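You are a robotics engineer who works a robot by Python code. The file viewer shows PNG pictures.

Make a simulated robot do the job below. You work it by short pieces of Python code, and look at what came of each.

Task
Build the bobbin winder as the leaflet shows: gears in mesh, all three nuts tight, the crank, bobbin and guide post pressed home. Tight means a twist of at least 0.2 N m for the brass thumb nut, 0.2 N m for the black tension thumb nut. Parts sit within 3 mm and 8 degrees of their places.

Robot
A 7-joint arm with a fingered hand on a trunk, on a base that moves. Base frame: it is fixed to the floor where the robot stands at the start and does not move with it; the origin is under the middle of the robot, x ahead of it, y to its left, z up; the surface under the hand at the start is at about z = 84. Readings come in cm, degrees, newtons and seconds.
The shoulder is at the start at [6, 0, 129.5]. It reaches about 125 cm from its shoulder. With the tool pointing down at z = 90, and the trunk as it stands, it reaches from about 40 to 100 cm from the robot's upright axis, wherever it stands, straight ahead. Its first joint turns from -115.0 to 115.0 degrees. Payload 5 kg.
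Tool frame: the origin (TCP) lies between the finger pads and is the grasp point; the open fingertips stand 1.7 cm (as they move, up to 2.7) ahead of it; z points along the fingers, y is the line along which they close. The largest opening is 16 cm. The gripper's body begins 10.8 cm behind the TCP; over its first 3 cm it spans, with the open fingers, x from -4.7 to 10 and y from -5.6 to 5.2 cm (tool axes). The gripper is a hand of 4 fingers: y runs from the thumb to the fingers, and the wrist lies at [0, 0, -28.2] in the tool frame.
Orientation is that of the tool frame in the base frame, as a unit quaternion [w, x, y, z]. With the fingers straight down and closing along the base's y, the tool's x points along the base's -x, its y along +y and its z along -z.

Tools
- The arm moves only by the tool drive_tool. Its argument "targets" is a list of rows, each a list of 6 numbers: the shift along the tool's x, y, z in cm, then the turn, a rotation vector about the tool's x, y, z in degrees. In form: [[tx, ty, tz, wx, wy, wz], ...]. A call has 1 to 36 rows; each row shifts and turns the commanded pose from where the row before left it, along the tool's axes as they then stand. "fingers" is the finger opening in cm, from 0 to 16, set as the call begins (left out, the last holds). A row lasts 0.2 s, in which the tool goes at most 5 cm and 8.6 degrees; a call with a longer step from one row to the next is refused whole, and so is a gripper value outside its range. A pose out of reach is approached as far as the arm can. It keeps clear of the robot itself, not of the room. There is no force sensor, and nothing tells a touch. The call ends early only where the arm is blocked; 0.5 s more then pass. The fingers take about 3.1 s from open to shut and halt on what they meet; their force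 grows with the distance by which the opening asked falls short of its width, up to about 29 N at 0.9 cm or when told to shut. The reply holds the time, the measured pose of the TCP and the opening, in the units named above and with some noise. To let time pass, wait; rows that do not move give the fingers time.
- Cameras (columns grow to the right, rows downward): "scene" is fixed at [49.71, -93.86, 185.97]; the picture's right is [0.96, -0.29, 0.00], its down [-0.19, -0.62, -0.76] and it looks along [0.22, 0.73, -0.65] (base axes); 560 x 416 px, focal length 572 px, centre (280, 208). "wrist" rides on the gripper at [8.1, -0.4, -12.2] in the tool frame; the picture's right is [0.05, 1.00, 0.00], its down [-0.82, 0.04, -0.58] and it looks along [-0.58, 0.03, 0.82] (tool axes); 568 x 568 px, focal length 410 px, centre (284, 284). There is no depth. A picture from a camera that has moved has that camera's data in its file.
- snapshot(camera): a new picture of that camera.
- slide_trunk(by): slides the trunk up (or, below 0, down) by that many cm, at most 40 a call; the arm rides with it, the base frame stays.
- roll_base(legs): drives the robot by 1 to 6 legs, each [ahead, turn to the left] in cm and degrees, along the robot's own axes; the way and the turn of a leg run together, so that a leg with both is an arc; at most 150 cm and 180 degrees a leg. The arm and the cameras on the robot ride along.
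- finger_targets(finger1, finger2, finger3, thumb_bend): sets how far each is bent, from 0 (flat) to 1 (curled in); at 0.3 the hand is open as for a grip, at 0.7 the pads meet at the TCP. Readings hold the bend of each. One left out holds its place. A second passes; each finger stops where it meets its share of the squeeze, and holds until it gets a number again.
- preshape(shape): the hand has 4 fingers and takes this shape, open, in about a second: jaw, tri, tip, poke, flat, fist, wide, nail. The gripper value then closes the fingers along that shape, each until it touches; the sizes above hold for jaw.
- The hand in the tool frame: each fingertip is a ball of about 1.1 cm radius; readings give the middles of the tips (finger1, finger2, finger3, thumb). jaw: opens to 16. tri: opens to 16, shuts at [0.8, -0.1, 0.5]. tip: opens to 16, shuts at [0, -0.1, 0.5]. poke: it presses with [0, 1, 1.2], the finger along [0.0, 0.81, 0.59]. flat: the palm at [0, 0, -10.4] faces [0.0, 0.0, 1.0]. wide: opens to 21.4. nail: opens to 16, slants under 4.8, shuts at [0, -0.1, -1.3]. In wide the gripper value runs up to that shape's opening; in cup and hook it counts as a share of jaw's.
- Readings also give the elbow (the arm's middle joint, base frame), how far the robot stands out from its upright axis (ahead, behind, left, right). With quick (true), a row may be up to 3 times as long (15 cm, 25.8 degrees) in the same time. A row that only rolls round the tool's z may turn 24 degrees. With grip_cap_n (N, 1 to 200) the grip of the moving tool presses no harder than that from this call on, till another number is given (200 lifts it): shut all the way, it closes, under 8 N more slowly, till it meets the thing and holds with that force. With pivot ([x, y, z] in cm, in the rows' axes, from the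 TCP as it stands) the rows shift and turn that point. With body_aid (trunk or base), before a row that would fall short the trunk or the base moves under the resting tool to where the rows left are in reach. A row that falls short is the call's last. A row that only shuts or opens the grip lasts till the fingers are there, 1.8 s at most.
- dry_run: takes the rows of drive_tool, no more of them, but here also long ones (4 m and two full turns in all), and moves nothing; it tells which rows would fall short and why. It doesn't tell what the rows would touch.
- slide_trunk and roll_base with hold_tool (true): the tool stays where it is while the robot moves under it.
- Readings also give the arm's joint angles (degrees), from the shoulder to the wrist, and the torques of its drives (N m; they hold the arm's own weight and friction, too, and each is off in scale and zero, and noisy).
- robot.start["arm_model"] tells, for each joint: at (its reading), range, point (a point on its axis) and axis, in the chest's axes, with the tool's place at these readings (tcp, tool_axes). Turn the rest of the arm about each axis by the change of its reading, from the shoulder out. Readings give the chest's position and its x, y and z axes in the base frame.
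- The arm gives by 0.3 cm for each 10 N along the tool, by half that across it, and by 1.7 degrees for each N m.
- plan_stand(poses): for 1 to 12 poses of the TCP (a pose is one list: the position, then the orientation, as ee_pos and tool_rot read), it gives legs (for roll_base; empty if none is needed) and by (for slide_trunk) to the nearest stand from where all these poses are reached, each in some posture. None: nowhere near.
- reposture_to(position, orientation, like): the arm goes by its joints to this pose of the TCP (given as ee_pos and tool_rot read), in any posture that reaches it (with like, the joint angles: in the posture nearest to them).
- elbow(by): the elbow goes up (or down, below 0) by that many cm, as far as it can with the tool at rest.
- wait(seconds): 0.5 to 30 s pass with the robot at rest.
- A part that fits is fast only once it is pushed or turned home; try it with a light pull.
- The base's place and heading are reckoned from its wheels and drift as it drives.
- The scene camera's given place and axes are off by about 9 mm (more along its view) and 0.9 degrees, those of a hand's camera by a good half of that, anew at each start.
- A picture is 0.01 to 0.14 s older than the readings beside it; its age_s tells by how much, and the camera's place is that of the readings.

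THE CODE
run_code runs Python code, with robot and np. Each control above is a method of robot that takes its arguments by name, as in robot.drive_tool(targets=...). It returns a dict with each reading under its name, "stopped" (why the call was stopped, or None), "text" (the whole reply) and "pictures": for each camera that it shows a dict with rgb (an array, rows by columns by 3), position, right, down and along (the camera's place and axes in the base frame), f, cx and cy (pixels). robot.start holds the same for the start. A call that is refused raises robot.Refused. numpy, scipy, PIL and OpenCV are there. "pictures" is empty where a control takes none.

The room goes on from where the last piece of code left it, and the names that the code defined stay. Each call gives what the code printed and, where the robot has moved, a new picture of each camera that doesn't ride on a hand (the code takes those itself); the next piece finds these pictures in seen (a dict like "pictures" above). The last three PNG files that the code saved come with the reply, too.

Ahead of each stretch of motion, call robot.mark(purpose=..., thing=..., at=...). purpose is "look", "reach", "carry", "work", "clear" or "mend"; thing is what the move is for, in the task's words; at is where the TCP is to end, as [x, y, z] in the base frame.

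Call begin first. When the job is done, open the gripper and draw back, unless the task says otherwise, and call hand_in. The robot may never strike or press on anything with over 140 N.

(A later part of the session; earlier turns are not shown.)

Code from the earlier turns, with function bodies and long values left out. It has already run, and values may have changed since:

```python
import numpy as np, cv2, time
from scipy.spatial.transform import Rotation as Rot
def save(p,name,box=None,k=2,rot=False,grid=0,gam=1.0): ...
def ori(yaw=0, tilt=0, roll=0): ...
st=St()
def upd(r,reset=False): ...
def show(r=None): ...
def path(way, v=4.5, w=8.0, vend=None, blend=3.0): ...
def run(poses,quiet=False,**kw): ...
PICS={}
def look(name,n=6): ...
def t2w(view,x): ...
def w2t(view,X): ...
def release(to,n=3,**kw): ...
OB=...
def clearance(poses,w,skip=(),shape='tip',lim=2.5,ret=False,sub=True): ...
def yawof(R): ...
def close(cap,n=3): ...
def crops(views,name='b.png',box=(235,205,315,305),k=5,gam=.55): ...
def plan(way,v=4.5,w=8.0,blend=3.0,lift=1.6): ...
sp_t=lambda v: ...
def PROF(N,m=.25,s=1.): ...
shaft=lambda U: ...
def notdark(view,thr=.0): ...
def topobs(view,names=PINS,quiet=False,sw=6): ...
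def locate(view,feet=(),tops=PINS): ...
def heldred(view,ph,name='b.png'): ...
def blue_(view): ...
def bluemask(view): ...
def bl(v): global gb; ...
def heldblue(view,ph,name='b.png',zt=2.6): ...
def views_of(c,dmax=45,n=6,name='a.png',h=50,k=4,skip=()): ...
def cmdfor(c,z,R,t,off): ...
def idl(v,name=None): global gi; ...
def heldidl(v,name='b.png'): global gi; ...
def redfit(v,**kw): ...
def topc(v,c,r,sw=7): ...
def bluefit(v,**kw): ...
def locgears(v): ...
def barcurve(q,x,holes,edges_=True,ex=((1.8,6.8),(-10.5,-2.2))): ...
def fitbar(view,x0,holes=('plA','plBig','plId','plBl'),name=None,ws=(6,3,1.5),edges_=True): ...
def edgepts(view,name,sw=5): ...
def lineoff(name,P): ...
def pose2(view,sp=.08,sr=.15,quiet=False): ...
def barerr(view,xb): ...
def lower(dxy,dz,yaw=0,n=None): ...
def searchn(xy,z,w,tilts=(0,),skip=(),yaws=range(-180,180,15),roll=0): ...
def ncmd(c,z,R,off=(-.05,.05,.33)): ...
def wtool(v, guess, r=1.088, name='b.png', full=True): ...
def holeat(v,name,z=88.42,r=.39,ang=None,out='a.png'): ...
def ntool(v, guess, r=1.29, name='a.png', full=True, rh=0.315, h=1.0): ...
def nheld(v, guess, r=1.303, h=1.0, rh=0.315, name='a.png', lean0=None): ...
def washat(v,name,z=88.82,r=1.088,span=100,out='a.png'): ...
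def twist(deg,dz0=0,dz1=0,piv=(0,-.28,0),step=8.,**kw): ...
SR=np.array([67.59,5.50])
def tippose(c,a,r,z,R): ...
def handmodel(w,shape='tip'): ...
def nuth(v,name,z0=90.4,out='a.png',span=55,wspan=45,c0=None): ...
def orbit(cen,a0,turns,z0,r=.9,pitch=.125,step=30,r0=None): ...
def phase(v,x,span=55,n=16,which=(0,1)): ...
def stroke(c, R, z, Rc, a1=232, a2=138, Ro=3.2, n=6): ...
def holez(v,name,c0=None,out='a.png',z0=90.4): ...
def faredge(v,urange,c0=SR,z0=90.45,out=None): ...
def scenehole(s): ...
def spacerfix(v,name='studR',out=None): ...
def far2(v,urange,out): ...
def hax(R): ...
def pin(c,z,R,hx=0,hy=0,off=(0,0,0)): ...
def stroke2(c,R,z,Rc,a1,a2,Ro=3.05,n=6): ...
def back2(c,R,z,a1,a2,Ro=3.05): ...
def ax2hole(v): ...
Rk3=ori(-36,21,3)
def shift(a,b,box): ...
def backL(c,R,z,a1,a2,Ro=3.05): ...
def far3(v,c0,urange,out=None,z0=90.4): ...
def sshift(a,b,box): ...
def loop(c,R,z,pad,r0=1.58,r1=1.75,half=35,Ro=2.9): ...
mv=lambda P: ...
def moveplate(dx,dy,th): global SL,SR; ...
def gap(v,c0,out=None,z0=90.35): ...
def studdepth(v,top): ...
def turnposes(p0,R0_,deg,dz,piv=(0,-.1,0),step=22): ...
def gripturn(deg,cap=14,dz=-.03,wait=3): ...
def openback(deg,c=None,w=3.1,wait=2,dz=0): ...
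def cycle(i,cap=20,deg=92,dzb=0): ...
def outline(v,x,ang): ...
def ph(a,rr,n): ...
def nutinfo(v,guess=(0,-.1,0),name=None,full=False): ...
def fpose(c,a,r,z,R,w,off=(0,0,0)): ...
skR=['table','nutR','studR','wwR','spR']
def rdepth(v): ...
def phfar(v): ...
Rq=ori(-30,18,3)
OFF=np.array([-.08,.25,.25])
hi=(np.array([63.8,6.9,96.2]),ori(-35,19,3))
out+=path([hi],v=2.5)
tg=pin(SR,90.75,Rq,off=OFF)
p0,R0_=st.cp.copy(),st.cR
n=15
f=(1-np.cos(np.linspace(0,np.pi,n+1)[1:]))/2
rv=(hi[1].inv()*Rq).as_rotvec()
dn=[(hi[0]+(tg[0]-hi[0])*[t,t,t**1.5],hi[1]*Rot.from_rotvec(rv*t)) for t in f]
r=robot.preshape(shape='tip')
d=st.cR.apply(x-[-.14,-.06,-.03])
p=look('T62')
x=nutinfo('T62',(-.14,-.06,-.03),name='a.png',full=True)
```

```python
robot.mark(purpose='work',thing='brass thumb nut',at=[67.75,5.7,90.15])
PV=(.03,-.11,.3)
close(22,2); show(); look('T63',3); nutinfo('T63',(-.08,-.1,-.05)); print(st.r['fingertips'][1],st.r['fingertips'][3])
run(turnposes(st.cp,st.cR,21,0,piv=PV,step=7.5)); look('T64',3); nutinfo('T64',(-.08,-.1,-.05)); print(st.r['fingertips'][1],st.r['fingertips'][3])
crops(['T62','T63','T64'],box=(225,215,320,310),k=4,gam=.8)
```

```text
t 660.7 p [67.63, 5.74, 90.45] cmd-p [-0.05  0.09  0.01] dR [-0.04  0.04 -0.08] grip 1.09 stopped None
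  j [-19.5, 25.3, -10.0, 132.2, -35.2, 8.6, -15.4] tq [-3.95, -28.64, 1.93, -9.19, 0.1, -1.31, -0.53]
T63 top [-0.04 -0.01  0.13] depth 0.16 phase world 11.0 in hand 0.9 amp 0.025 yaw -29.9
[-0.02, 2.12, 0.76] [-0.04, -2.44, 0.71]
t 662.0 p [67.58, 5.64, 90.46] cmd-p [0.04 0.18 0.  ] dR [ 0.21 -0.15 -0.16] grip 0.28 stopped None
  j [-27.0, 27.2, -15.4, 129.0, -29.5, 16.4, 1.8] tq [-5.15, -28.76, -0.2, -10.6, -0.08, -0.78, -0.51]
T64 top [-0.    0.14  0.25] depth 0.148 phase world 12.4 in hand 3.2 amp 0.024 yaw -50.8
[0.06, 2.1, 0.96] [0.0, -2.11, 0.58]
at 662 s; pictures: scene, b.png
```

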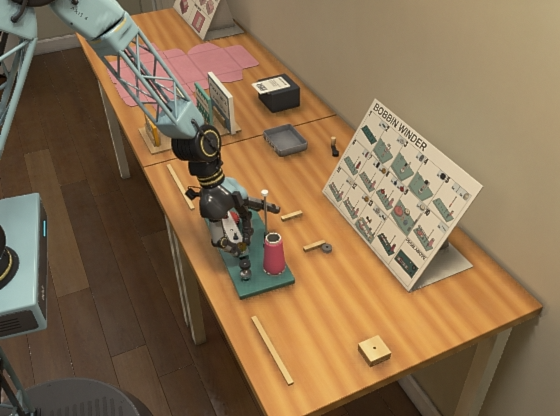

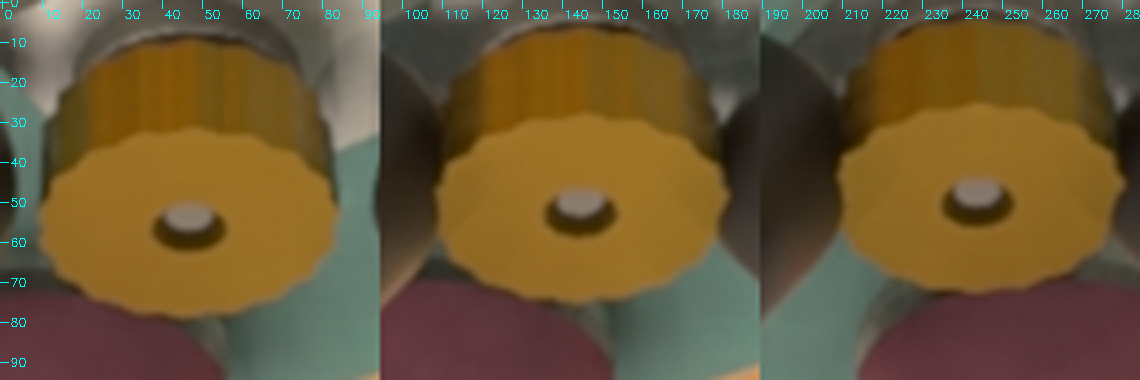

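```python
release(3.2,2)
Rq=ori(-30,17,1)
c=st.cp+st.cR.apply(PV)+[0,0,.26]
ps=[(c-R_.apply(PV)-[0,0,dz],R_) for R_,dz in [(ori(-47.5,18,3),.05),(ori(-40.5,17.6,2.3),0),(ori(-33.5,17.2,1.5),0),(Rq,0)]]
run(ps); look('T65',4); x=nutinfo('T65',(-.08,-.1,.15),name='a.png',full=True); print(st.r['fingertips'][1],st.r['fingertips'][3])
```

```text
t 664.8 p [67.92, 5.69, 90.4] cmd-p [-0.33  0.14  0.32] dR [ 0.01 -0.12 -0.19] grip 3.29 stopped None
  j [-17.4, 25.6, -6.9, 130.4, -35.0, 13.0, -15.3] tq [-4.03, -31.47, 0.97, -9.84, -0.13, -0.57, -0.53]
T65 top [ 0.07 -0.16  0.21] depth 0.152 phase world 9.1 in hand 18.9 amp 0.023 yaw -29.8
[0.0, 2.74, 0.6] [-0.02, -2.9, 0.54]
at 665 s; pictures: scene, a.png
```

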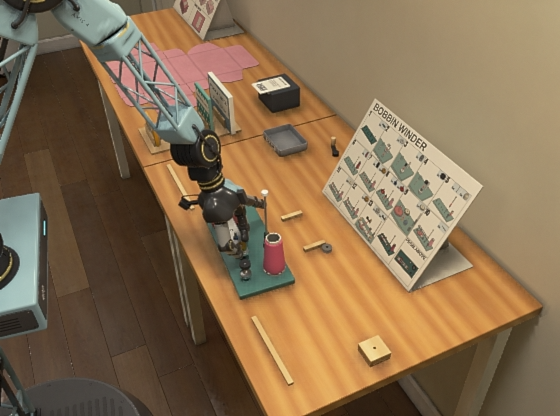

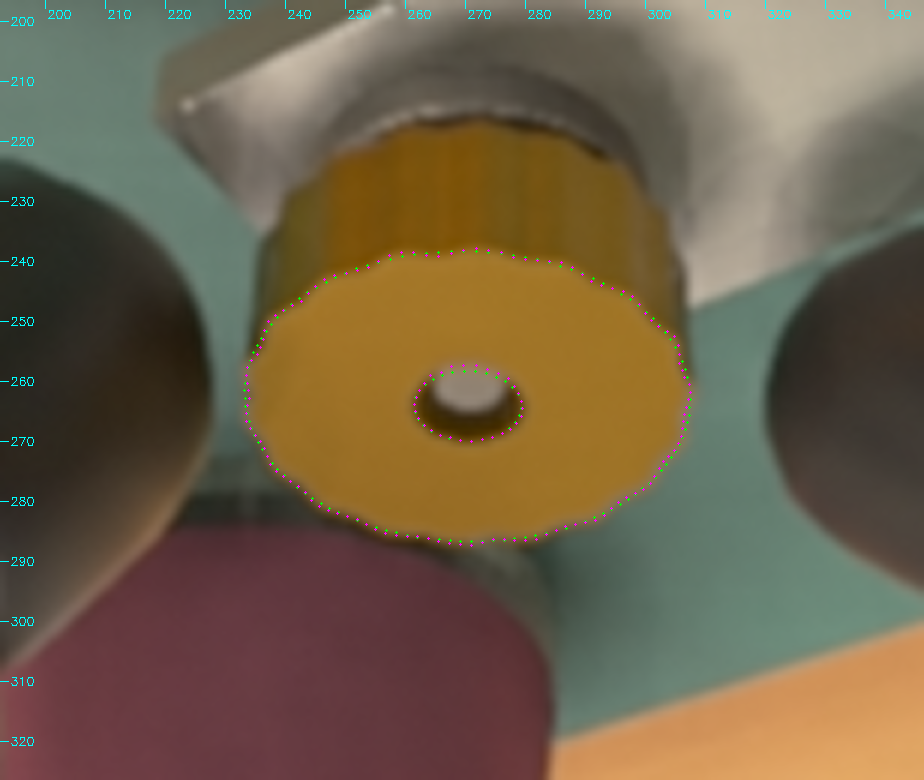

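```python
ex,ey=hax(st.cR); d=(ex*.12-ey*.07)*.8
run([(st.cp+d,st.cR)]*3,fingers=0,grip_cap_n=16); look('T66',3); x=nutinfo('T66',(-.05,-.1,.2)); print(st.r['fingertips'][1],st.r['fingertips'][3])
PV=(0,-.1,.4)
if st.r['grip_width']>1.5:
    run(turnposes(st.cp,st.cR,13,0,piv=PV,step=7.5)); look('T67',3); nutinfo('T67',(-.05,-.1,.2)); print(st.r['fingertips'][1],st.r['fingertips'][3])
    crops(['T65','T66','T67'],box=(225,215,320,310),k=4,gam=.8)
else: crops(['T65','T66'],box=(205,205,340,320),k=4,gam=.8)
```

```text
t 666.6 p [67.71, 5.64, 90.38] cmd-p [-0.23  0.19  0.34] dR [-0.15 -0.08  0.12] grip 2.3 stopped None
  j [-17.4, 25.5, -7.0, 130.6, -35.0, 12.8, -15.1] tq [-3.78, -32.56, -0.55, -10.0, -0.3, -0.41, -0.59]
T66 top [-0.03 -0.11  0.17] depth 0.152 phase world 9.2 in hand 19.3 amp 0.023 yaw -30.1
[0.08, 1.88, 0.61] [0.0, -2.35, 0.2]
t 667.6 p [67.73, 5.68, 90.41] cmd-p [-0.22  0.16  0.31] dR [ 0.1  -0.37 -0.1 ] grip 2.21 stopped None
  j [-22.3, 26.7, -10.8, 128.7, -30.8, 17.1, -5.4] tq [-2.79, -33.17, -1.2, -10.61, -0.11, -0.43, -0.69]
T67 top [-0.05 -0.11  0.19] depth 0.152 phase world 8.5 in hand 11.3 amp 0.023 yaw -42.8
[0.08, 1.88, 0.61] [-0.02, -2.27, 0.26]
at 668 s; pictures: scene, b.png
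```

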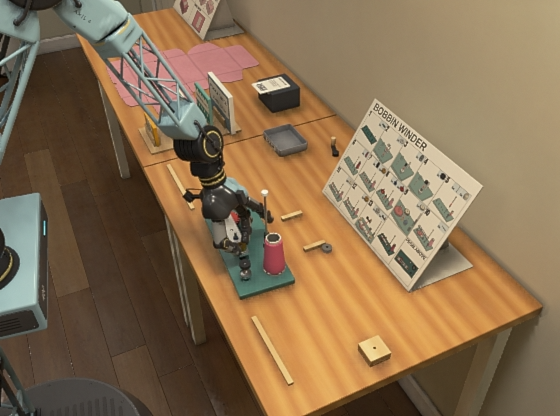

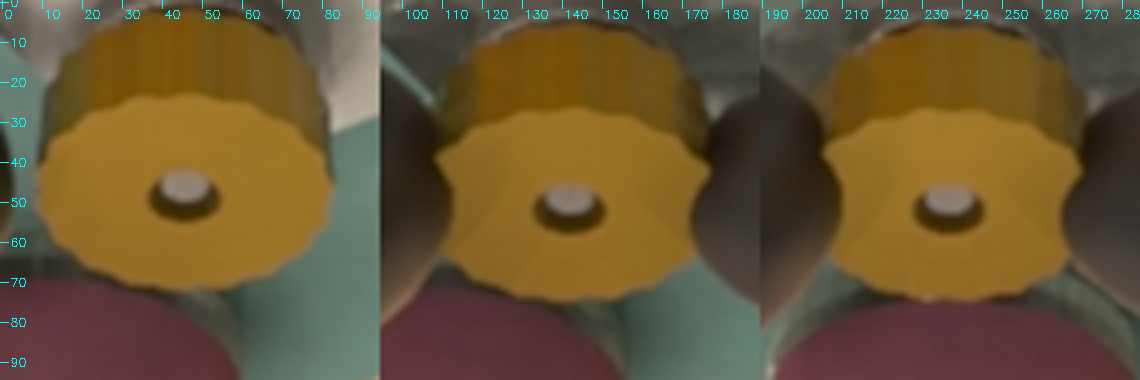

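```python
close(29,4); show(); look('T68',3); nutinfo('T68',(-.05,-.1,.2)); print(st.r['fingertips'][1],st.r['fingertips'][3])
run(turnposes(st.cp,st.cR,8.5,0,piv=PV,step=8.5)); look('T69',3); nutinfo('T69',(-.05,-.1,.2)); print(st.r['fingertips'][1],st.r['fingertips'][3])
crops(['T67','T68','T69'],box=(215,205,330,310),k=4,gam=.7)
```

```text
t 668.7 p [67.72, 5.66, 90.41] cmd-p [-0.21  0.18  0.31] dR [ 0.08 -0.12 -0.13] grip 2.11 stopped None
  j [-22.4, 26.7, -10.9, 128.7, -30.8, 17.0, -5.3] tq [-2.7, -33.53, -0.33, -10.54, -0.23, -0.26, -0.65]
T68 top [-0.02 -0.09  0.17] depth 0.14 phase world 8.5 in hand 11.4 amp 0.023 yaw -42.8
[-0.04, 1.85, 0.46] [0.02, -2.15, 0.38]
t 669.5 p [67.76, 5.66, 90.4] cmd-p [-0.23  0.18  0.32] dR [-0.03 -0.23 -0.06] grip 2.08 stopped None
  j [-24.4, 27.5, -12.5, 127.3, -27.7, 19.8, 0.4] tq [-3.08, -33.07, -2.39, -10.43, -0.13, -0.05, -0.41]
T69 top [-0.04 -0.09  0.21] depth 0.144 phase world 2.7 in hand 14.1 amp 0.023 yaw -51.4
[-0.04, 1.85, 0.46] [0.02, -2.15, 0.38]
at 669 s; pictures: scene, b.png
```

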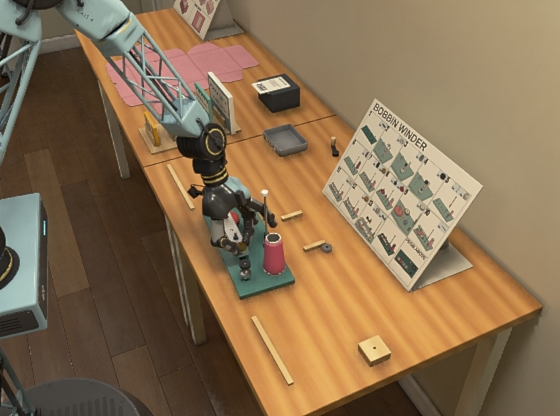

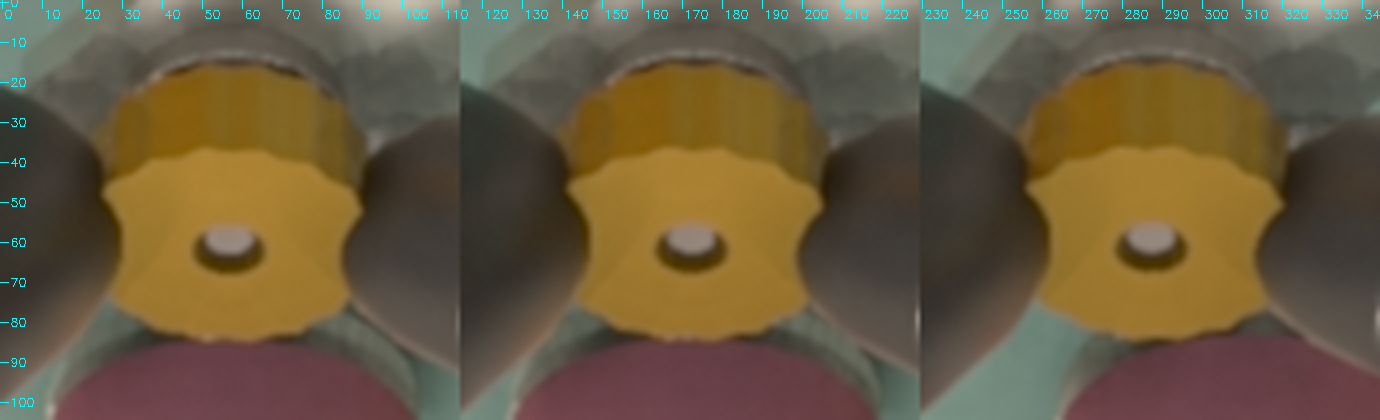

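```python
def j7(n=3):
    v=[st.r['joint torques'][6]]
    for i in range(n-1): r=robot.wait(seconds=.5); upd(r); v.append(r['joint torques'][6])
    print('  J7',v,round(np.mean(v),2)); return np.mean(v)
def rcycle(i,back=22,dz=0):
    release(3.1,1)
    run(turnposes(st.cp,st.cR,-back,dz,piv=PV,step=8.2),quiet=True)
    close(29,4); look(f'T{i}a',3); x=nutinfo(f'T{i}a',(-.05,-.1,.2)); g=st.r['grip_width']; print('  grip',g,'J7',st.r['joint torques'][6],'dz',round(st.cp[2]-st.p[2],2))
    if g<1.5: return None
    run(turnposes(st.cp,st.cR,22,0,piv=PV,step=8.2)); look(f'T{i}b',3); nutinfo(f'T{i}b',(-.05,-.1,.2)); return j7(2)
t=rcycle(70); crops(['T70a','T70b'],box=(215,205,330,310),k=5,gam=.7)
```

```text
T70a top [-0.   -0.09  0.22] depth 0.144 phase world 3.6 in hand 13.2 amp 0.023 yaw -29.6
  grip 2.19 J7 -0.66 dz 0.24
t 675.2 p [67.8, 5.76, 90.52] cmd-p [-0.27  0.08  0.2 ] dR [ 0.02 -0.13 -0.07] grip 2.12 stopped None
  j [-24.7, 27.4, -12.8, 127.3, -27.4, 19.9, 0.3] tq [-3.08, -32.3, -1.74, -10.23, -0.34, -0.09, -0.37]
T70b top [-0.04 -0.11  0.27] depth 0.144 phase world 3.0 in hand 14.4 amp 0.023 yaw -51.4
  J7 [-0.37, -0.58] -0.48
at 676 s; pictures: scene, b.png
```

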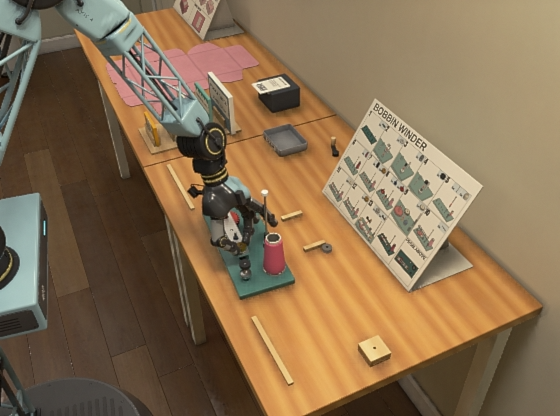

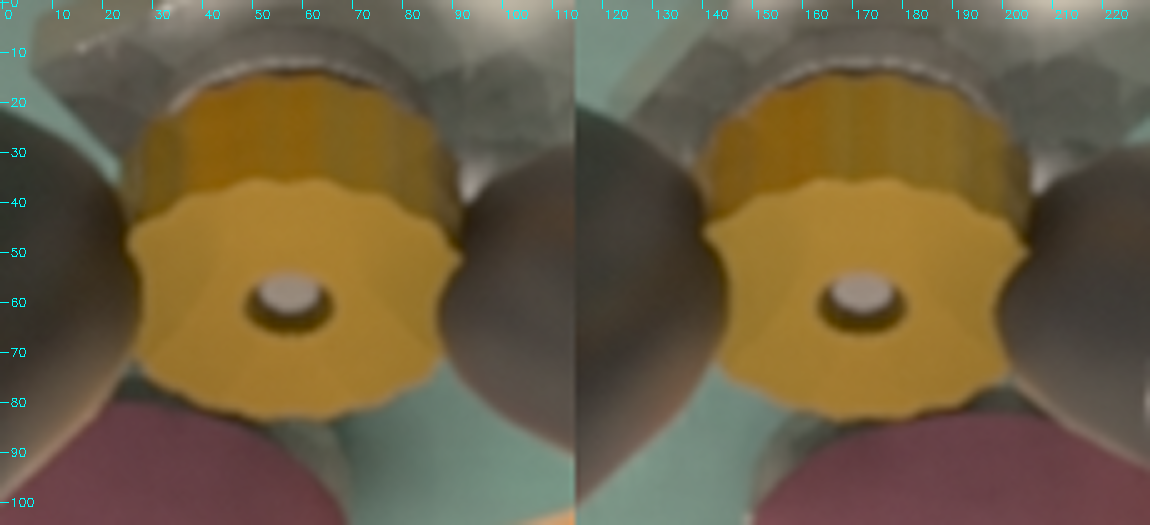

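```python
def rcycle(i,back=22,dz=0):
    release(3.1,1)
    run(turnposes(st.cp,st.cR,-back,dz,piv=PV,step=8.2),quiet=True)
    close(29,4); look(f'T{i}a',3); x=nutinfo(f'T{i}a',(-.05,-.1,.15)); g=st.r['grip_width']; print('  grip',g,'J7',st.r['joint torques'][6],'dz',round(st.cp[2]-st.p[2],2),st.r['fingertips'][1],st.r['fingertips'][3])
    if g<1.5: return None
    for k in 'bc':
        run(turnposes(st.cp,st.cR,11,0,piv=PV,step=8.2)); look(f'T{i}{k}',3); nutinfo(f'T{i}{k}',(-.05,-.1,.15))
    return j7(3)
t=rcycle(71,dz=-.1); crops([v for v in ('T71a','T71b','T71c') if v in PICS],box=(215,205,330,310),k=4,gam=.7)
```

```text
T71a top [-0.05 -0.06  0.13] depth 0.144 phase world 3.3 in hand 12.5 amp 0.021 yaw -29.2
  grip 2.07 J7 -0.46 dz 0.25 [0.02, 1.88, 0.66] [0.0, -2.24, 0.39]
t 681.4 p [67.66, 5.87, 90.33] cmd-p [-0.16 -0.03  0.29] dR [-0.03 -0.06  0.  ] grip 2.04 stopped None
  j [-21.7, 26.5, -10.4, 129.2, -31.0, 15.9, -7.6] tq [-4.32, -34.68, -0.98, -11.82, -0.44, -1.15, -0.5]
T71b top [-0.12 -0.11  0.16] depth 0.148 phase world 3.1 in hand 3.6 amp 0.023 yaw -40.5
t 682.2 p [67.71, 5.76, 90.4] cmd-p [-0.18  0.08  0.22] dR [ 0.14  0.04 -0.34] grip 2.0 stopped None
  j [-25.3, 27.6, -13.4, 127.4, -27.6, 19.5, 0.4] tq [-3.26, -33.65, -0.97, -9.85, -0.31, -0.55, -0.62]
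T71c top [-0.06 -0.1   0.16] depth 0.136 phase world 2.1 in hand 13.3 amp 0.025 yaw -51.1
  J7 [-0.62, -0.41, -0.37] -0.47
at 683 s; pictures: scene, b.png
```

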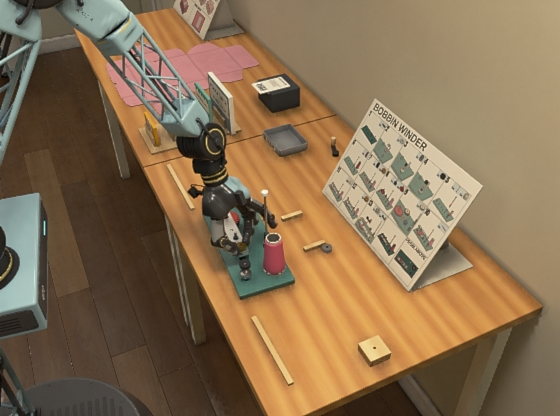

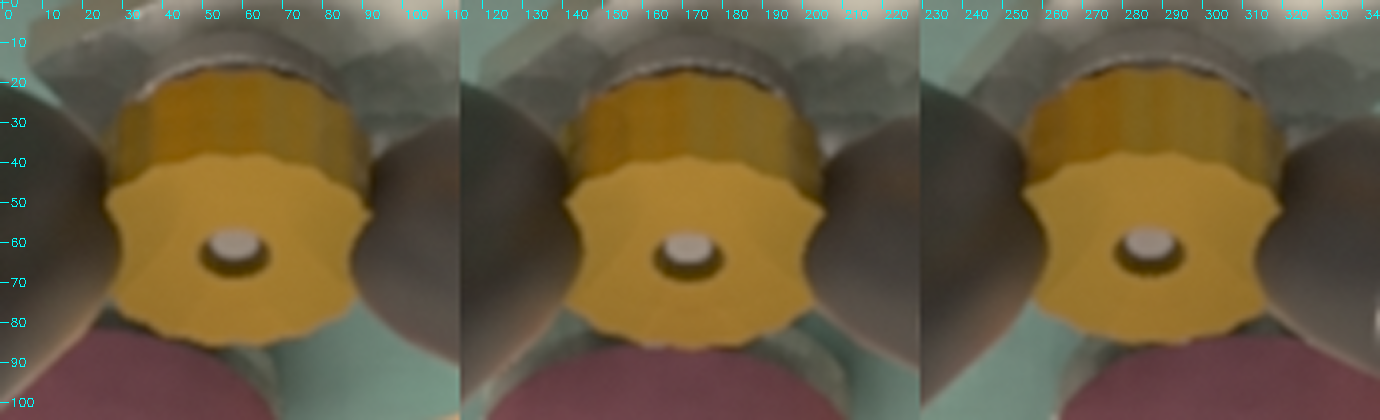

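```python
def npose(c,zt,R,t=(-.03,-.22,-.5),off=(0,0,0)): return (np.r_[c[:2],zt]-R.apply(t)+off,R)
for ro in (3,6):
  for ti in (12,15,18):
    out=[]
    for yw in range(-52,-22,3):
        R_=ori(yw,ti,ro); o=clearance([npose(SR,90.17,R_,(-.03,-.22,-.6))],1.6,skip=skR,shape='nail',lim=9,ret=True,sub=False); out.append(f'{yw}:{o[0][0][0]}({o[0][1][:5]})')
    print(ro,ti,' '.join(out))
```

```text
3 12 -52:-0.38(post) -49:-0.01(post) -46:0.35(post) -43:0.7(post) -40:1.06(post) -37:1.16(bridg) -34:1.12(tnut) -31:0.67(bridg) -28:0.2(bridg) -25:-0.22(bridg)
3 15 -52:-0.01(post) -49:0.36(post) -46:0.73(post) -43:1.09(post) -40:1.15(bridg) -37:1.15(bridg) -34:1.07(idler) -31:0.68(bridg) -28:0.2(bridg) -25:-0.26(bridg)
3 18 -52:0.36(post) -49:0.74(post) -46:1.1(post) -43:1.14(bridg) -40:1.14(bridg) -37:1.14(bridg) -34:1.03(idler) -31:0.64(bridg) -28:0.21(bridg) -25:-0.27(bridg)
6 12 -52:-0.36(post) -49:0.01(post) -46:0.36(post) -43:0.71(post) -40:1.06(bridg) -37:1.06(bridg) -34:0.99(tnut) -31:0.77(tnut) -28:0.43(bridg) -25:0.12(bridg)
6 15 -52:0.01(post) -49:0.38(post) -46:0.75(post) -43:1.05(bridg) -40:1.05(bridg) -37:1.05(bridg) -34:1.05(tnut) -31:0.77(bridg) -28:0.35(bridg) -25:0.01(bridg)
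6 18 -52:0.33(post) -49:0.68(post) -46:1.04(post) -43:1.04(bridg) -40:1.04(bridg) -37:1.04(bridg) -34:1.04(bridg) -31:0.73(bridg) -28:0.29(bridg) -25:-0.09(bridg)
at 683 s; pictures: none, as the robot has not moved
```

```python
Rq=ori(-33,17,3); OFF=np.array([-.17,.14,.27])
release(3.2,1)
hi=(np.array([64.8,6.6,95.2]),ori(-38,18,2))
ps=plan([(st.cp+[-.8,.3,2.4],ori(-46,17,1)),hi],v=3.0,blend=1.5,lift=1.0)
clearance([(p_-OFF,R2_) for p_,R2_ in ps],3.2,skip=skR+['bridge'],shape='tip',lim=2)
for w in (8,16): clearance([(hi[0]-OFF,hi[1])],w,skip=['table'],shape='tip',lim=3)
robot.mark(purpose='reach',thing='brass thumb nut',at=[float(v) for v in npose(SR,90.17,Rq)[0]])
run(ps,quiet=True)
r=robot.preshape(shape='nail'); upd(r)
tg=npose(SR,90.17+1.35,Rq,off=OFF)
n=16; f=(1-np.cos(np.linspace(0,np.pi,n+1)[1:]))/2; rv=(hi[1].inv()*Rq).as_rotvec()
dn=[(hi[0]+(tg[0]-hi[0])*[t,t,t**2],hi[1]*Rot.from_rotvec(rv*t)) for t in f]
ok=True
for i in (3,6,8,10,12,15):
    w=max(3.3,16-.95*i); o=clearance([(dn[i][0]-OFF,dn[i][1])],w,skip=['table'],shape='tip' if w>5 else 'nail',lim=1.8,ret=True); print(i,o); ok&=(not o or o[0][0][0]>.7)
if ok:
    run(dn,fingers=3.3,grip_cap_n=29); print(st.r['fingertips'])
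    p=look('T72'); x=nutinfo('T72',w2t('T72',np.r_[SR,90.17]),name='a.png',full=True)
```

```text
clear 4 [('post', 0.49, 'idle', 1), ('sleeve', 1.25, 'idle', 0), ('knob', 1.42, 'idle', 1)]
clear 1 [('red', 2.71, 'idle', 0)]
clear 1 [('red', 2.71, 'idle', 0)]
3 []
6 []
8 []
10 [((1.57, 'ttip', 0), 'tnut')]
12 []
15 [((1.28, 'ttip', 0), 'nutR'), ((1.35, 'ttip', 0), 'tnut'), ((1.63, 'idle', 0), 'bridge')]
t 690.5 p [67.99, 5.84, 91.24] cmd-p [-0.22  0.02  0.07] dR [0.2  0.07 0.27] grip 3.35 stopped None
  j [-18.0, 24.7, -7.9, 130.6, -31.9, 12.3, -15.6] tq [-4.11, -30.25, -0.13, -9.43, -0.21, -0.5, -0.46]
[[2.99, 12.55, -1.53], [0.02, 2.77, -1.21], [-3.0, 12.5, -1.57], [-0.01, -2.85, -1.37]]
T72 top [ 0.36 -0.36  0.91] depth 0.144 phase world 2.4 in hand 15.6 amp 0.023 yaw -33.2
at 691 s; pictures: scene, a.png
```

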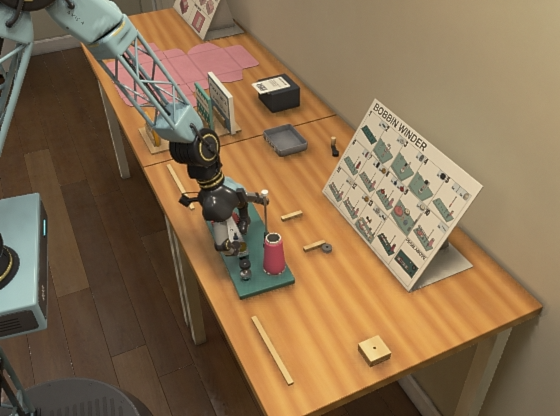

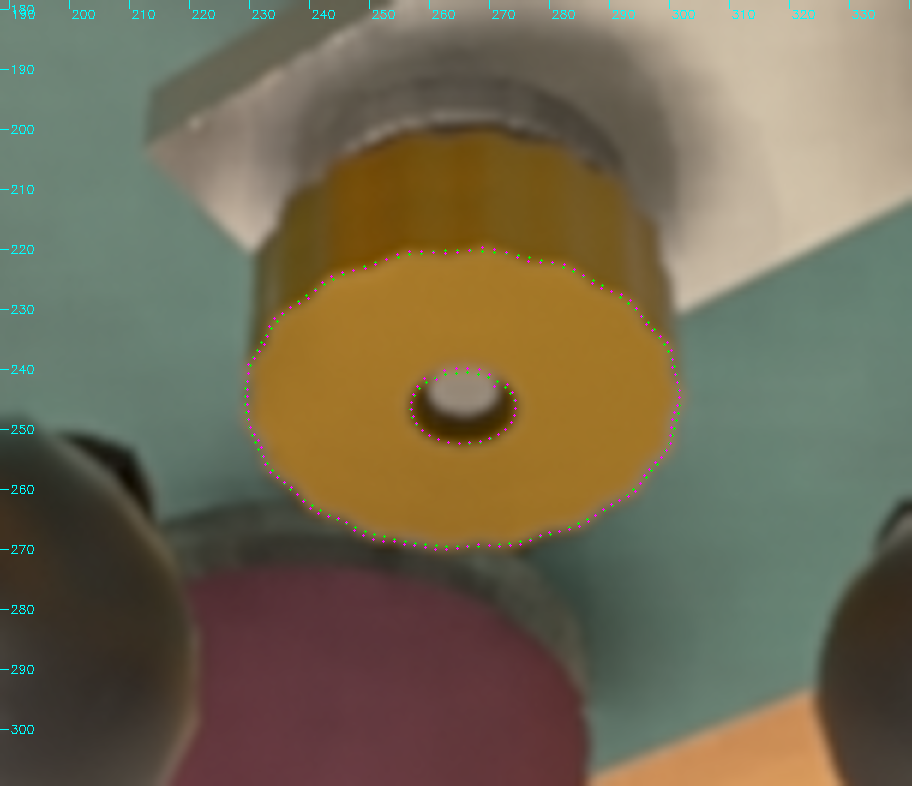

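```python
d=st.cR.apply(x-[-.08,-.18,-.62]); print(d)
lower(d[:2]*.7,d[2]+.12)
p=look('T73'); x=nutinfo('T73',(-.08,-.18,-.6),name='a.png',full=True)
```

```text
[-0.03 -0.1  -1.6 ]
t 691.7 p [67.92, 5.62, 89.78] cmd-p [-0.17  0.17  0.05] dR [0.2  0.07 0.27] grip 3.35 stopped None
  j [-19.4, 26.5, -9.7, 130.9, -32.7, 10.3, -14.4] tq [-5.32, -31.9, 0.39, -10.18, -0.08, -0.57, -0.71]
T73 top [-0.05 -0.2  -0.51] depth 0.152 phase world 2.9 in hand 16.1 amp 0.024 yaw -33.2
at 692 s; pictures: scene, a.png
```

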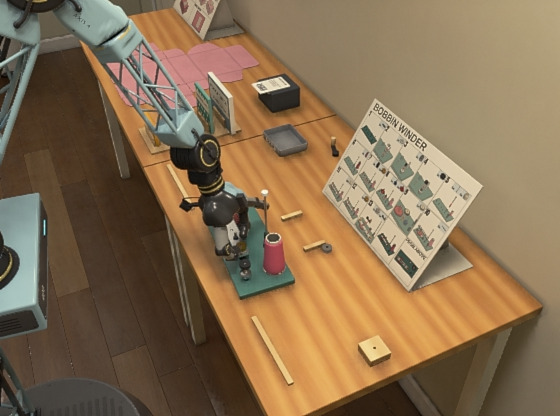

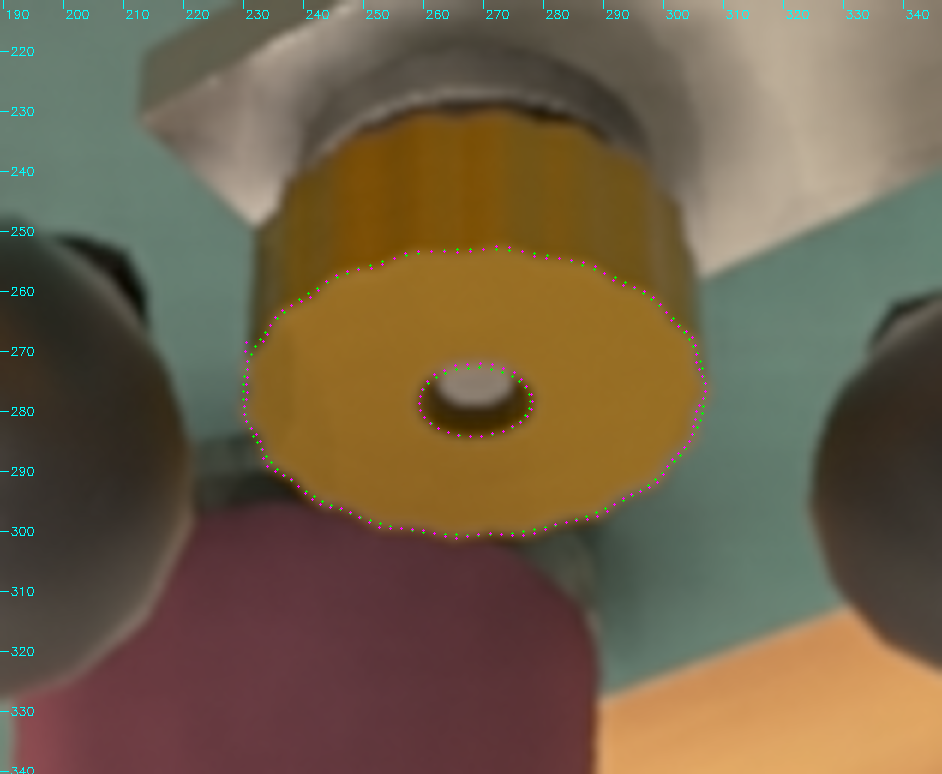

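```python
import inspect
print(st.p, st.cp, yawof(st.R))
```

```text
[67.92  5.62 89.78] [67.75  5.79 89.83] -33.230811099619395
at 692 s; pictures: none, as the robot has not moved
```

```python
look('U0'); nutinfo('U0',(-.05,-.2,-.5))
robot.mark(purpose='work',thing='right brass thumb nut',at=[float(v) for v in st.p])
r=close(29,4); print(r['joint torques'], r['opening'] if 'opening' in r else list(r.keys()))
look('U1'); nutinfo('U1',(-.05,-.2,-.5))
ps=turnposes(st.cp,st.cR,15,0,piv=(0,-.2,-.3),step=8.2)
clearance(ps,2.6,skip=('nutR','wwR'),shape='nail')
r=run(ps); print(r['joint torques'])
look('U2'); nutinfo('U2',(-.05,-.2,-.5),name='a.png')
j7(3)
```

```text
U0 top [-0.03 -0.2  -0.54] depth 0.148 phase world 2.9 in hand 16.1 amp 0.024 yaw -33.2
[-2.63, -30.46, 0.11, -8.63, -0.03, -0.47, -0.55] ['stopped', 'text', 'clock', 'ee_pos', 'tool_rot', 'grip_width', 'shape', 'bend', 'fingertips', 'joint angles', 'joint torques', 'elbow', "joints allow a turn about the tool's z of", 'trunk travel left (down, up)', 'robot x, y, heading', 'stands out', 'chest position', 'chest axes', 'pictures']
U1 top [-0.04 -0.2  -0.46] depth 0.144 phase world 3.0 in hand 16.2 amp 0.024 yaw -33.2
clear 3 [('post', 0.9, 'idle', 2), ('studR', 1.18, 'ttip', 0), ('blue', 1.21, 'ftip', 0), ('sleeve', 1.32, 'idle', 2), ('idlerG', 1.33, 'idle', 0), ('bridge', 1.38, 'ttip', 0), ('tnut', 1.44, 'ttip', 0), ('redG', 1.47, 'idle', 0), ('blueH', 2.08, 'ftip', 0), ('plate', 2.25, 'idle', 2), ('spR', 2.35, 'ttip', 0), ('tstud', 2.46, 'ttip', 0)]
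t 694.8 p [67.9, 5.69, 89.79] cmd-p [-0.13  0.05  0.04] dR [ 0.08 -0.13 -0.46] grip 1.44 stopped None
  j [-25.0, 27.7, -14.2, 128.9, -27.3, 14.8, -4.2] tq [-3.02, -30.36, -1.03, -7.93, 0.04, -0.27, -0.33]
[-3.02, -30.36, -1.03, -7.93, 0.04, -0.27, -0.33]
U2 top [-0.04 -0.21 -0.46] depth 0.148 phase world 9.7 in hand 17.2 amp 0.024 yaw -47.5
  J7 [-0.33, -0.28, -0.46] -0.36
at 696 s; pictures: scene, a.png
```

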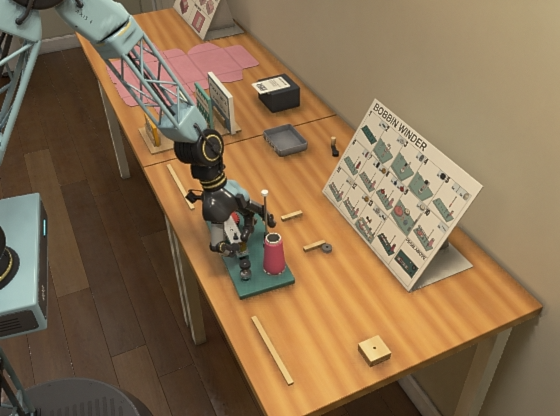

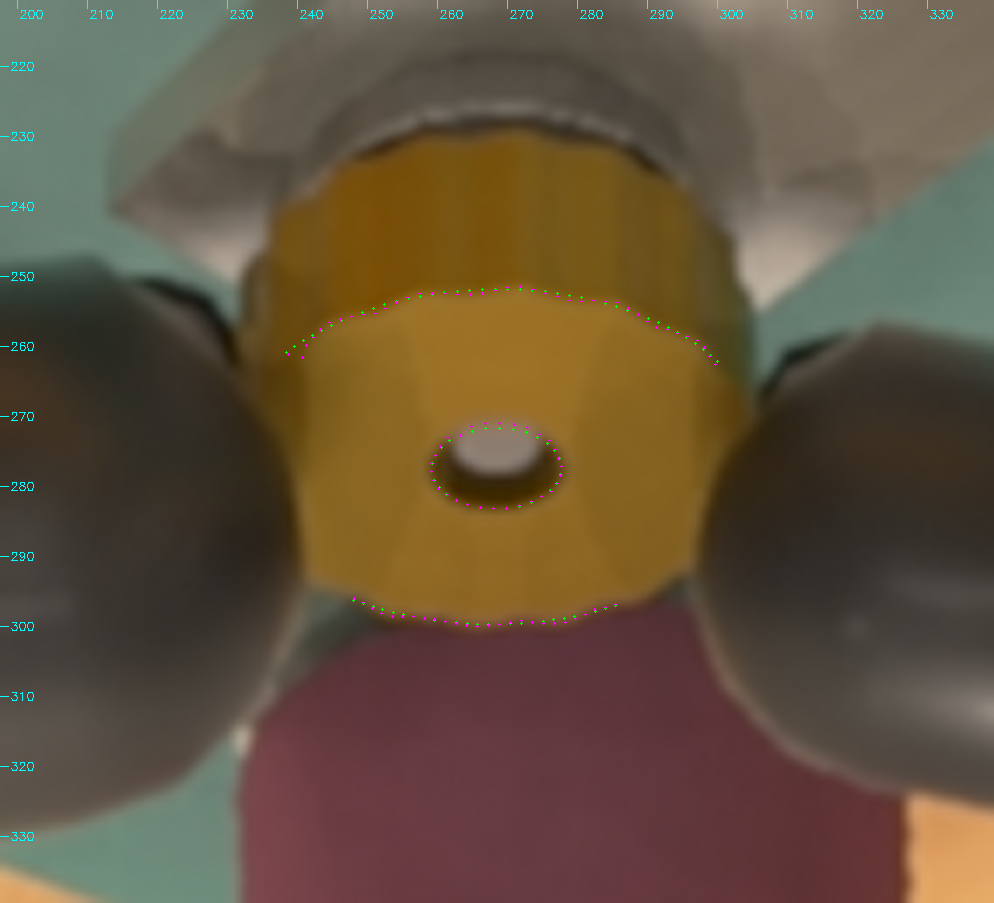

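```python
p_a,R_a=st.cp.copy(),st.cR
r=release(3.2,1); print(r['grip_width'],r['joint torques'])
ps=turnposes(st.cp,st.cR,-16,0,piv=(0,-.2,-.3),step=16.1)
r=run(ps,quiet=True); print(r['joint torques'])
look('U3'); nutinfo('U3',(-.05,-.2,-.5))
r=close(29,3); print(r['joint torques'], r['grip_width'])
ps=turnposes(st.cp,st.cR,15,0,piv=(0,-.2,-.3),step=8.2)
r=run(ps); print(r['joint torques'])
look('U4'); nutinfo('U4',(-.05,-.2,-.5),name='a.png')
j7(4)
```

```text
3.18 [-3.86, -31.23, -1.76, -9.68, -0.23, -0.37, -0.59]
[-3.58, -31.17, 0.06, -9.24, 0.03, -0.46, -0.54]
U3 top [-0.06 -0.25 -0.55] depth 0.148 phase world 10.7 in hand 2.5 amp 0.023 yaw -31.8
[-3.05, -29.31, -0.2, -8.22, 0.07, -0.5, -0.4] 1.32
t 701.7 p [67.96, 5.68, 89.87] cmd-p [-0.19  0.06 -0.04] dR [ 0.24 -0.09 -0.28] grip 1.31 stopped None
  j [-25.0, 27.6, -14.3, 129.1, -27.5, 14.3, -4.8] tq [-2.62, -30.04, -2.97, -8.76, 0.02, 0.13, -0.46]
[-2.62, -30.04, -2.97, -8.76, 0.02, 0.13, -0.46]
U4 top [-0.03 -0.18 -0.47] depth 0.148 phase world 16.5 in hand 3.2 amp 0.023 yaw -46.6
  J7 [-0.46, -0.27, -0.4, -0.38] -0.38
at 703 s; pictures: scene, a.png
```

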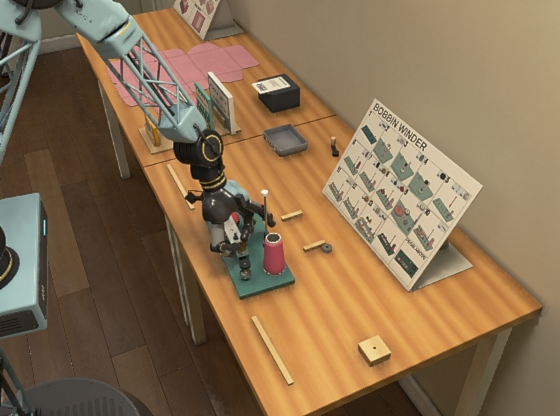

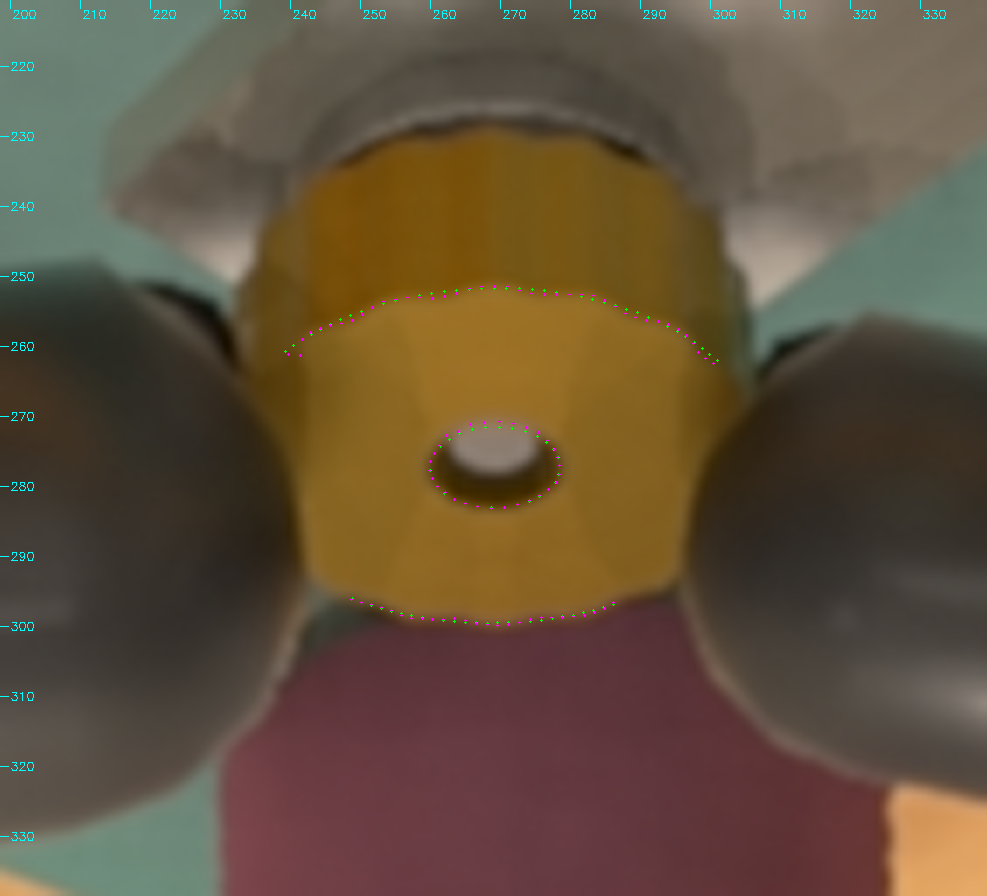

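```python
for k in range(2):
    r=release(3.2,1); b1=r['joint torques'][6]
    ps=turnposes(st.cp,st.cR,-16,0,piv=(0,-.2,-.3),step=16.1)
    r=run(ps,quiet=True); print('free',b1,r['joint torques'][6])
    look(f'U{5+2*k}'); nutinfo(f'U{5+2*k}',(-.05,-.2,-.5))
    r=close(29,3); print(r['joint torques'], r['grip_width'])
    ps=turnposes(st.cp,st.cR,16,0,piv=(0,-.2,-.3),step=8.2)
    r=run(ps)
    look(f'U{6+2*k}'); nutinfo(f'U{6+2*k}',(-.05,-.2,-.5),name='a.png')
    m=j7(3)
    if m>-.27: break
```

```text
free -0.53 -0.52
U5 top [-0.02 -0.22 -0.48] depth 0.144 phase world 17.2 in hand 8.1 amp 0.022 yaw -31.0
[-3.17, -29.56, -0.65, -9.41, -0.2, -0.7, -0.55] 1.19
t 709.0 p [67.85, 5.79, 89.91] cmd-p [-0.08 -0.05 -0.08] dR [ 0.03  0.   -0.32] grip 1.18 stopped None
  j [-25.0, 27.5, -14.3, 129.1, -27.3, 14.2, -5.0] tq [-4.53, -28.75, -1.79, -8.74, 0.07, -0.33, -0.25]
U6 top [-0.05 -0.2  -0.41] depth 0.144 phase world 5.7 in hand 12.4 amp 0.023 yaw -46.7
  J7 [-0.25, -0.29, -0.29] -0.28
free -0.59 -0.5
U7 top [-0.07 -0.18 -0.55] depth 0.144 phase world 7.0 in hand 17.9 amp 0.023 yaw -30.9
[-4.0, -29.83, -0.3, -9.22, -0.16, -0.6, -0.67] 1.63
t 716.1 p [67.97, 5.67, 89.78] cmd-p [-0.2   0.07  0.05] dR [ 0.09  0.1  -0.43] grip 1.44 stopped None
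  j [-25.3, 27.7, -14.6, 129.1, -27.1, 14.0, -5.2] tq [-2.01, -31.2, -2.46, -8.47, -0.06, -0.09, -0.46]
U8 top [-0.05 -0.2  -0.54] depth 0.14 phase world 5.6 in hand 12.2 amp 0.025 yaw -46.6
  J7 [-0.46, -0.45, -0.38] -0.43
at 717 s; pictures: scene, a.png
```

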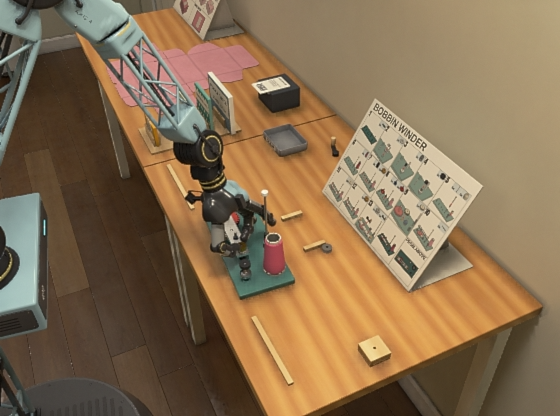

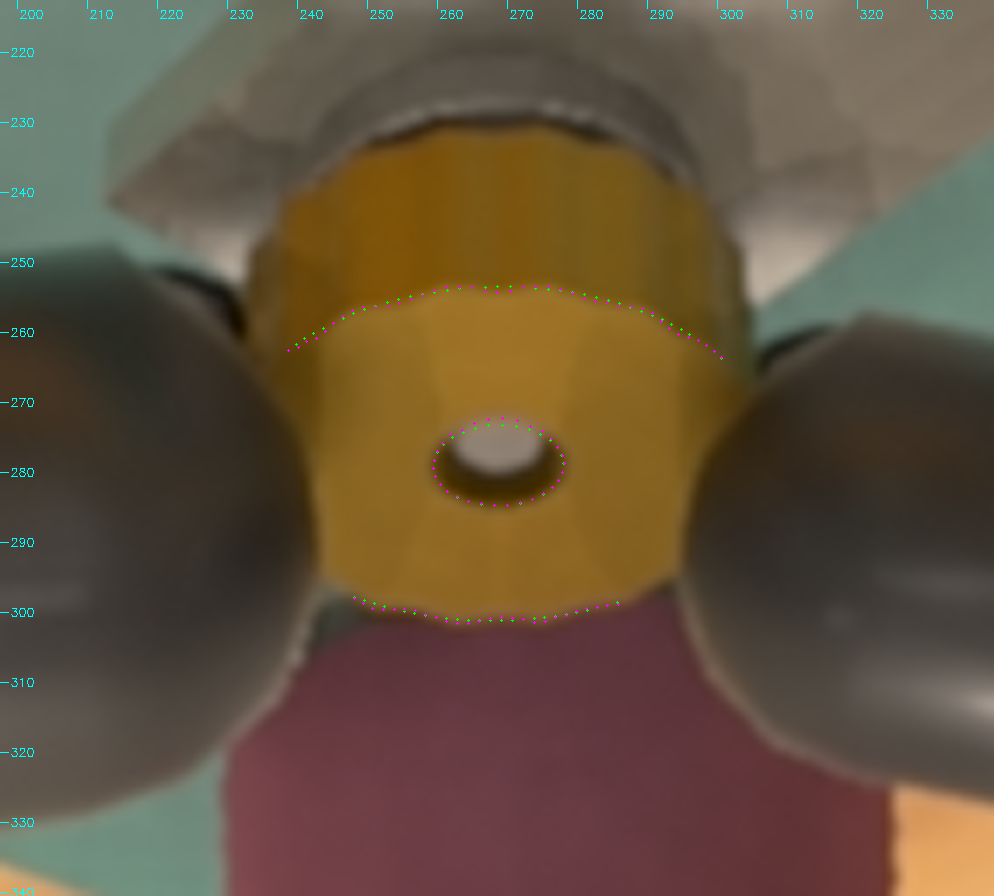

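```python
for v in ['U0','U1','U2','U4','U6','U7','U8']:
    p=PICS[v]; T=p['tips']; 
    W=p['tp']+p['tR'].apply(T) if np.abs(T).max()<30 else T
    print(v,'tool',np.round(T[[1,3]],2).tolist(),'world',np.round(W,2).tolist())
print(st.r['bend'],st.r['text'][:1500])
print(OB['nutR'],OB['wwR'])
for dz in (0,-.5,-.8,-1.0):
    ps=[(st.cp+[0,0,dz],st.cR)]+turnposes(st.cp+[0,0,dz],st.cR,-16,0,piv=(0,-.2,-.3),step=8.2)
    clearance(ps,3.2,skip=('nutR','wwR','studR'),shape='nail',lim=1.6)
```

```text
U0 tool [[0.02, 2.77, -1.21], [-0.01, -2.85, -1.37]] world [[71.83, 17.95, 90.96], [69.05, 8.11, 91.06], [76.58, 14.78, 92.76], [66.03, 3.37, 90.95]]
U1 tool [[0.09, 1.82, -1.13], [-0.04, -2.33, -1.33]] world [[70.92, 15.56, 89.04], [68.45, 7.43, 90.93], [75.7, 12.5, 90.88], [66.28, 3.89, 90.97]]
U2 tool [[0.09, 1.82, -1.13], [-0.04, -2.33, -1.33]] world [[72.99, 14.31, 88.96], [68.9, 7.21, 90.93], [76.84, 10.0, 90.52], [65.92, 4.31, 90.96]]
U4 tool [[-0.05, 1.69, -1.09], [0.07, -2.36, -1.42]] world [[72.97, 14.26, 88.96], [68.95, 7.02, 91.0], [76.85, 10.14, 90.82], [65.89, 4.34, 91.1]]
U6 tool [[0.11, 1.67, -1.19], [-0.03, -2.22, -1.31]] world [[73.0, 14.65, 89.11], [68.69, 7.24, 91.1], [76.97, 10.59, 90.98], [65.97, 4.46, 91.06]]
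U7 tool [[0.06, 2.72, -1.2], [0.06, -2.95, -1.44]] world [[71.38, 18.14, 90.87], [68.91, 8.19, 90.98], [76.18, 15.06, 92.64], [66.0, 3.32, 90.95]]
U8 tool [[0.02, 1.77, -1.17], [0.03, -2.22, -1.29]] world [[73.46, 15.11, 89.56], [68.94, 7.13, 90.98], [77.48, 11.05, 91.29], [66.05, 4.37, 90.89]]
[0.23, 0.72, 0.24, 0.56] clock: 717.1
ee_pos: [67.96, 5.65, 89.78]
tool_rot: [0.147, 0.387, 0.91, -0.036]
grip_width: 1.4
shape: nail
bend: [0.23, 0.72, 0.24, 0.56]
fingertips: [[3.02, 9.84, 0.31], [0.02, 1.77, -1.17], [-2.96, 9.8, 0.3], [0.03, -2.22, -1.29]]
joint angles: [-25.3, 27.7, -14.7, 129.2, -27.2, 14.0, -5.2]
joint torques: [-2.12, -30.89, -2.37, -8.6, -0.12, -0.01, -0.38]
elbow: [38.31, 10.48, 156.81]
trunk travel left (down, up): [-50.0, 49.0]
robot x, y, heading: [7.24, -0.21, -0.1]
stands out: [71.6, 31.0, 35.0, 35.0]
chest position: [7.32, -0.07, 114.42]
chest axes: [[1.0, -0.0009, -0.0001], [0.0009, 1.0, -0.0003], [0.0001, 0.0003, 1.0]]
(np.float64(67.7102990055187), np.float64(5.575660612426036), 1.32, 90.15) (np.float64(67.7102990055187), np.float64(5.545660612426036), 1.09, 88.82)
clear 4 [('bridge', 0.55, 'idle', 3), ('idlerG', 0.77, 'idle', 3), ('redG', 0.78, 'idle', 3), ('tnut', 0.86, 'ttip', 3), ('blue', 0.88, 'ftip', 3), ('post', 1.02, 'idle', 0), ('sleeve', 1.39, 'idle', 0)]
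clear 4 [('bridge', 0.34, 'idle', 3), ('idlerG', 0.45, 'idle', 3), ('redG', 0.45, 'idle', 3), ('blue', 0.69, 'ftip', 3), ('tnut', 0.81, 'ttip', 3), ('post', 1.02, 'idle', 0), ('sleeve', 1.26, 'idle', 0), ('blueH', 1.47, 'ftip', 3)]
clear 4 [('bridge', 0.23, 'idle', 3), ('idlerG', 0.3, 'idle', 3), ('redG', 0.3, 'idle', 3), ('blue', 0.62, 'ftip', 3), ('tnut', 0.81, 'ttip', 3), ('post', 1.02, 'idle', 0), ('sleeve', 1.2, 'idle', 0), ('blueH', 1.24, 'ftip', 3), ('plate', 1.45, 'idle', 3)]
clear 4 [('bridge', 0.15, 'idle', 3), ('idlerG', 0.23, 'idle', 3), ('redG', 0.23, 'idle', 3), ('blue', 0.6, 'ftip', 3), ('tnut', 0.81, 'ttip', 3), ('post', 1.02, 'idle', 0), ('blueH', 1.09, 'ftip', 3), ('sleeve', 1.15, 'idle', 0), ('plate', 1.25, 'idle', 3), ('blueG', 1.58, 'ftip', 3)]
at 717 s; pictures: none, as the robot has not moved
```

```python
r=release(3.2,1); b1=r['joint torques'][6]
ps=turnposes(st.cp,st.cR,-14,0,piv=(0,-.2,-.3),step=16.1)
r=run(ps,quiet=True); print('free',b1,r['joint torques'][6])
look('U9'); nutinfo('U9',(-.05,-.2,-.5))
r=close(29,4); print(r['joint torques'], r['grip_width'])
r=lower((0,0),-.45,n=2); print(np.round(np.array(r['fingertips']),2).tolist())
look('U10'); nutinfo('U10',(-.05,-.2,-.5))
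ps=turnposes(st.cp,st.cR,15,0,piv=(0,-.2,-.3),step=8.2)
r=run(ps)
look('U11'); nutinfo('U11',(-.05,-.2,-.5),name='a.png')
m=j7(4)
```

```text
free -0.64 -0.55
U9 top [-0.12 -0.14 -0.63] depth 0.148 phase world 6.6 in hand 19.6 amp 0.024 yaw -33.0
[-2.38, -29.04, -0.89, -8.6, -0.12, -0.22, -0.68] 1.58
t 722.5 p [67.99, 5.63, 89.57] cmd-p [-0.24  0.16 -0.19] dR [0.25 0.18 0.16] grip 1.65 stopped None
  j [-20.3, 26.7, -10.6, 130.9, -32.1, 9.9, -14.8] tq [-3.62, -24.64, 0.73, -6.61, 0.06, -0.07, -0.5]
[[3.02, 10.94, -0.29], [-0.04, 1.74, -1.18], [-2.97, 11.19, -0.44], [-0.03, -2.25, -1.38]]
U10 top [-0.11 -0.18 -0.62] depth 0.144 phase world 6.8 in hand 19.9 amp 0.023 yaw -33.1
t 723.6 p [67.95, 5.76, 89.57] cmd-p [-0.18 -0.02 -0.19] dR [ 0.11  0.25 -0.34] grip 1.62 stopped None
  j [-26.4, 28.1, -15.7, 129.1, -26.6, 13.7, -4.4] tq [-2.19, -26.45, -2.71, -7.41, 0.02, -0.24, -0.34]
U11 top [-0.17 -0.2  -0.66] depth 0.144 phase world 4.8 in hand 12.5 amp 0.025 yaw -47.7
  J7 [-0.34, -0.43, -0.38, -0.31] -0.36
at 725 s; pictures: scene, a.png
```

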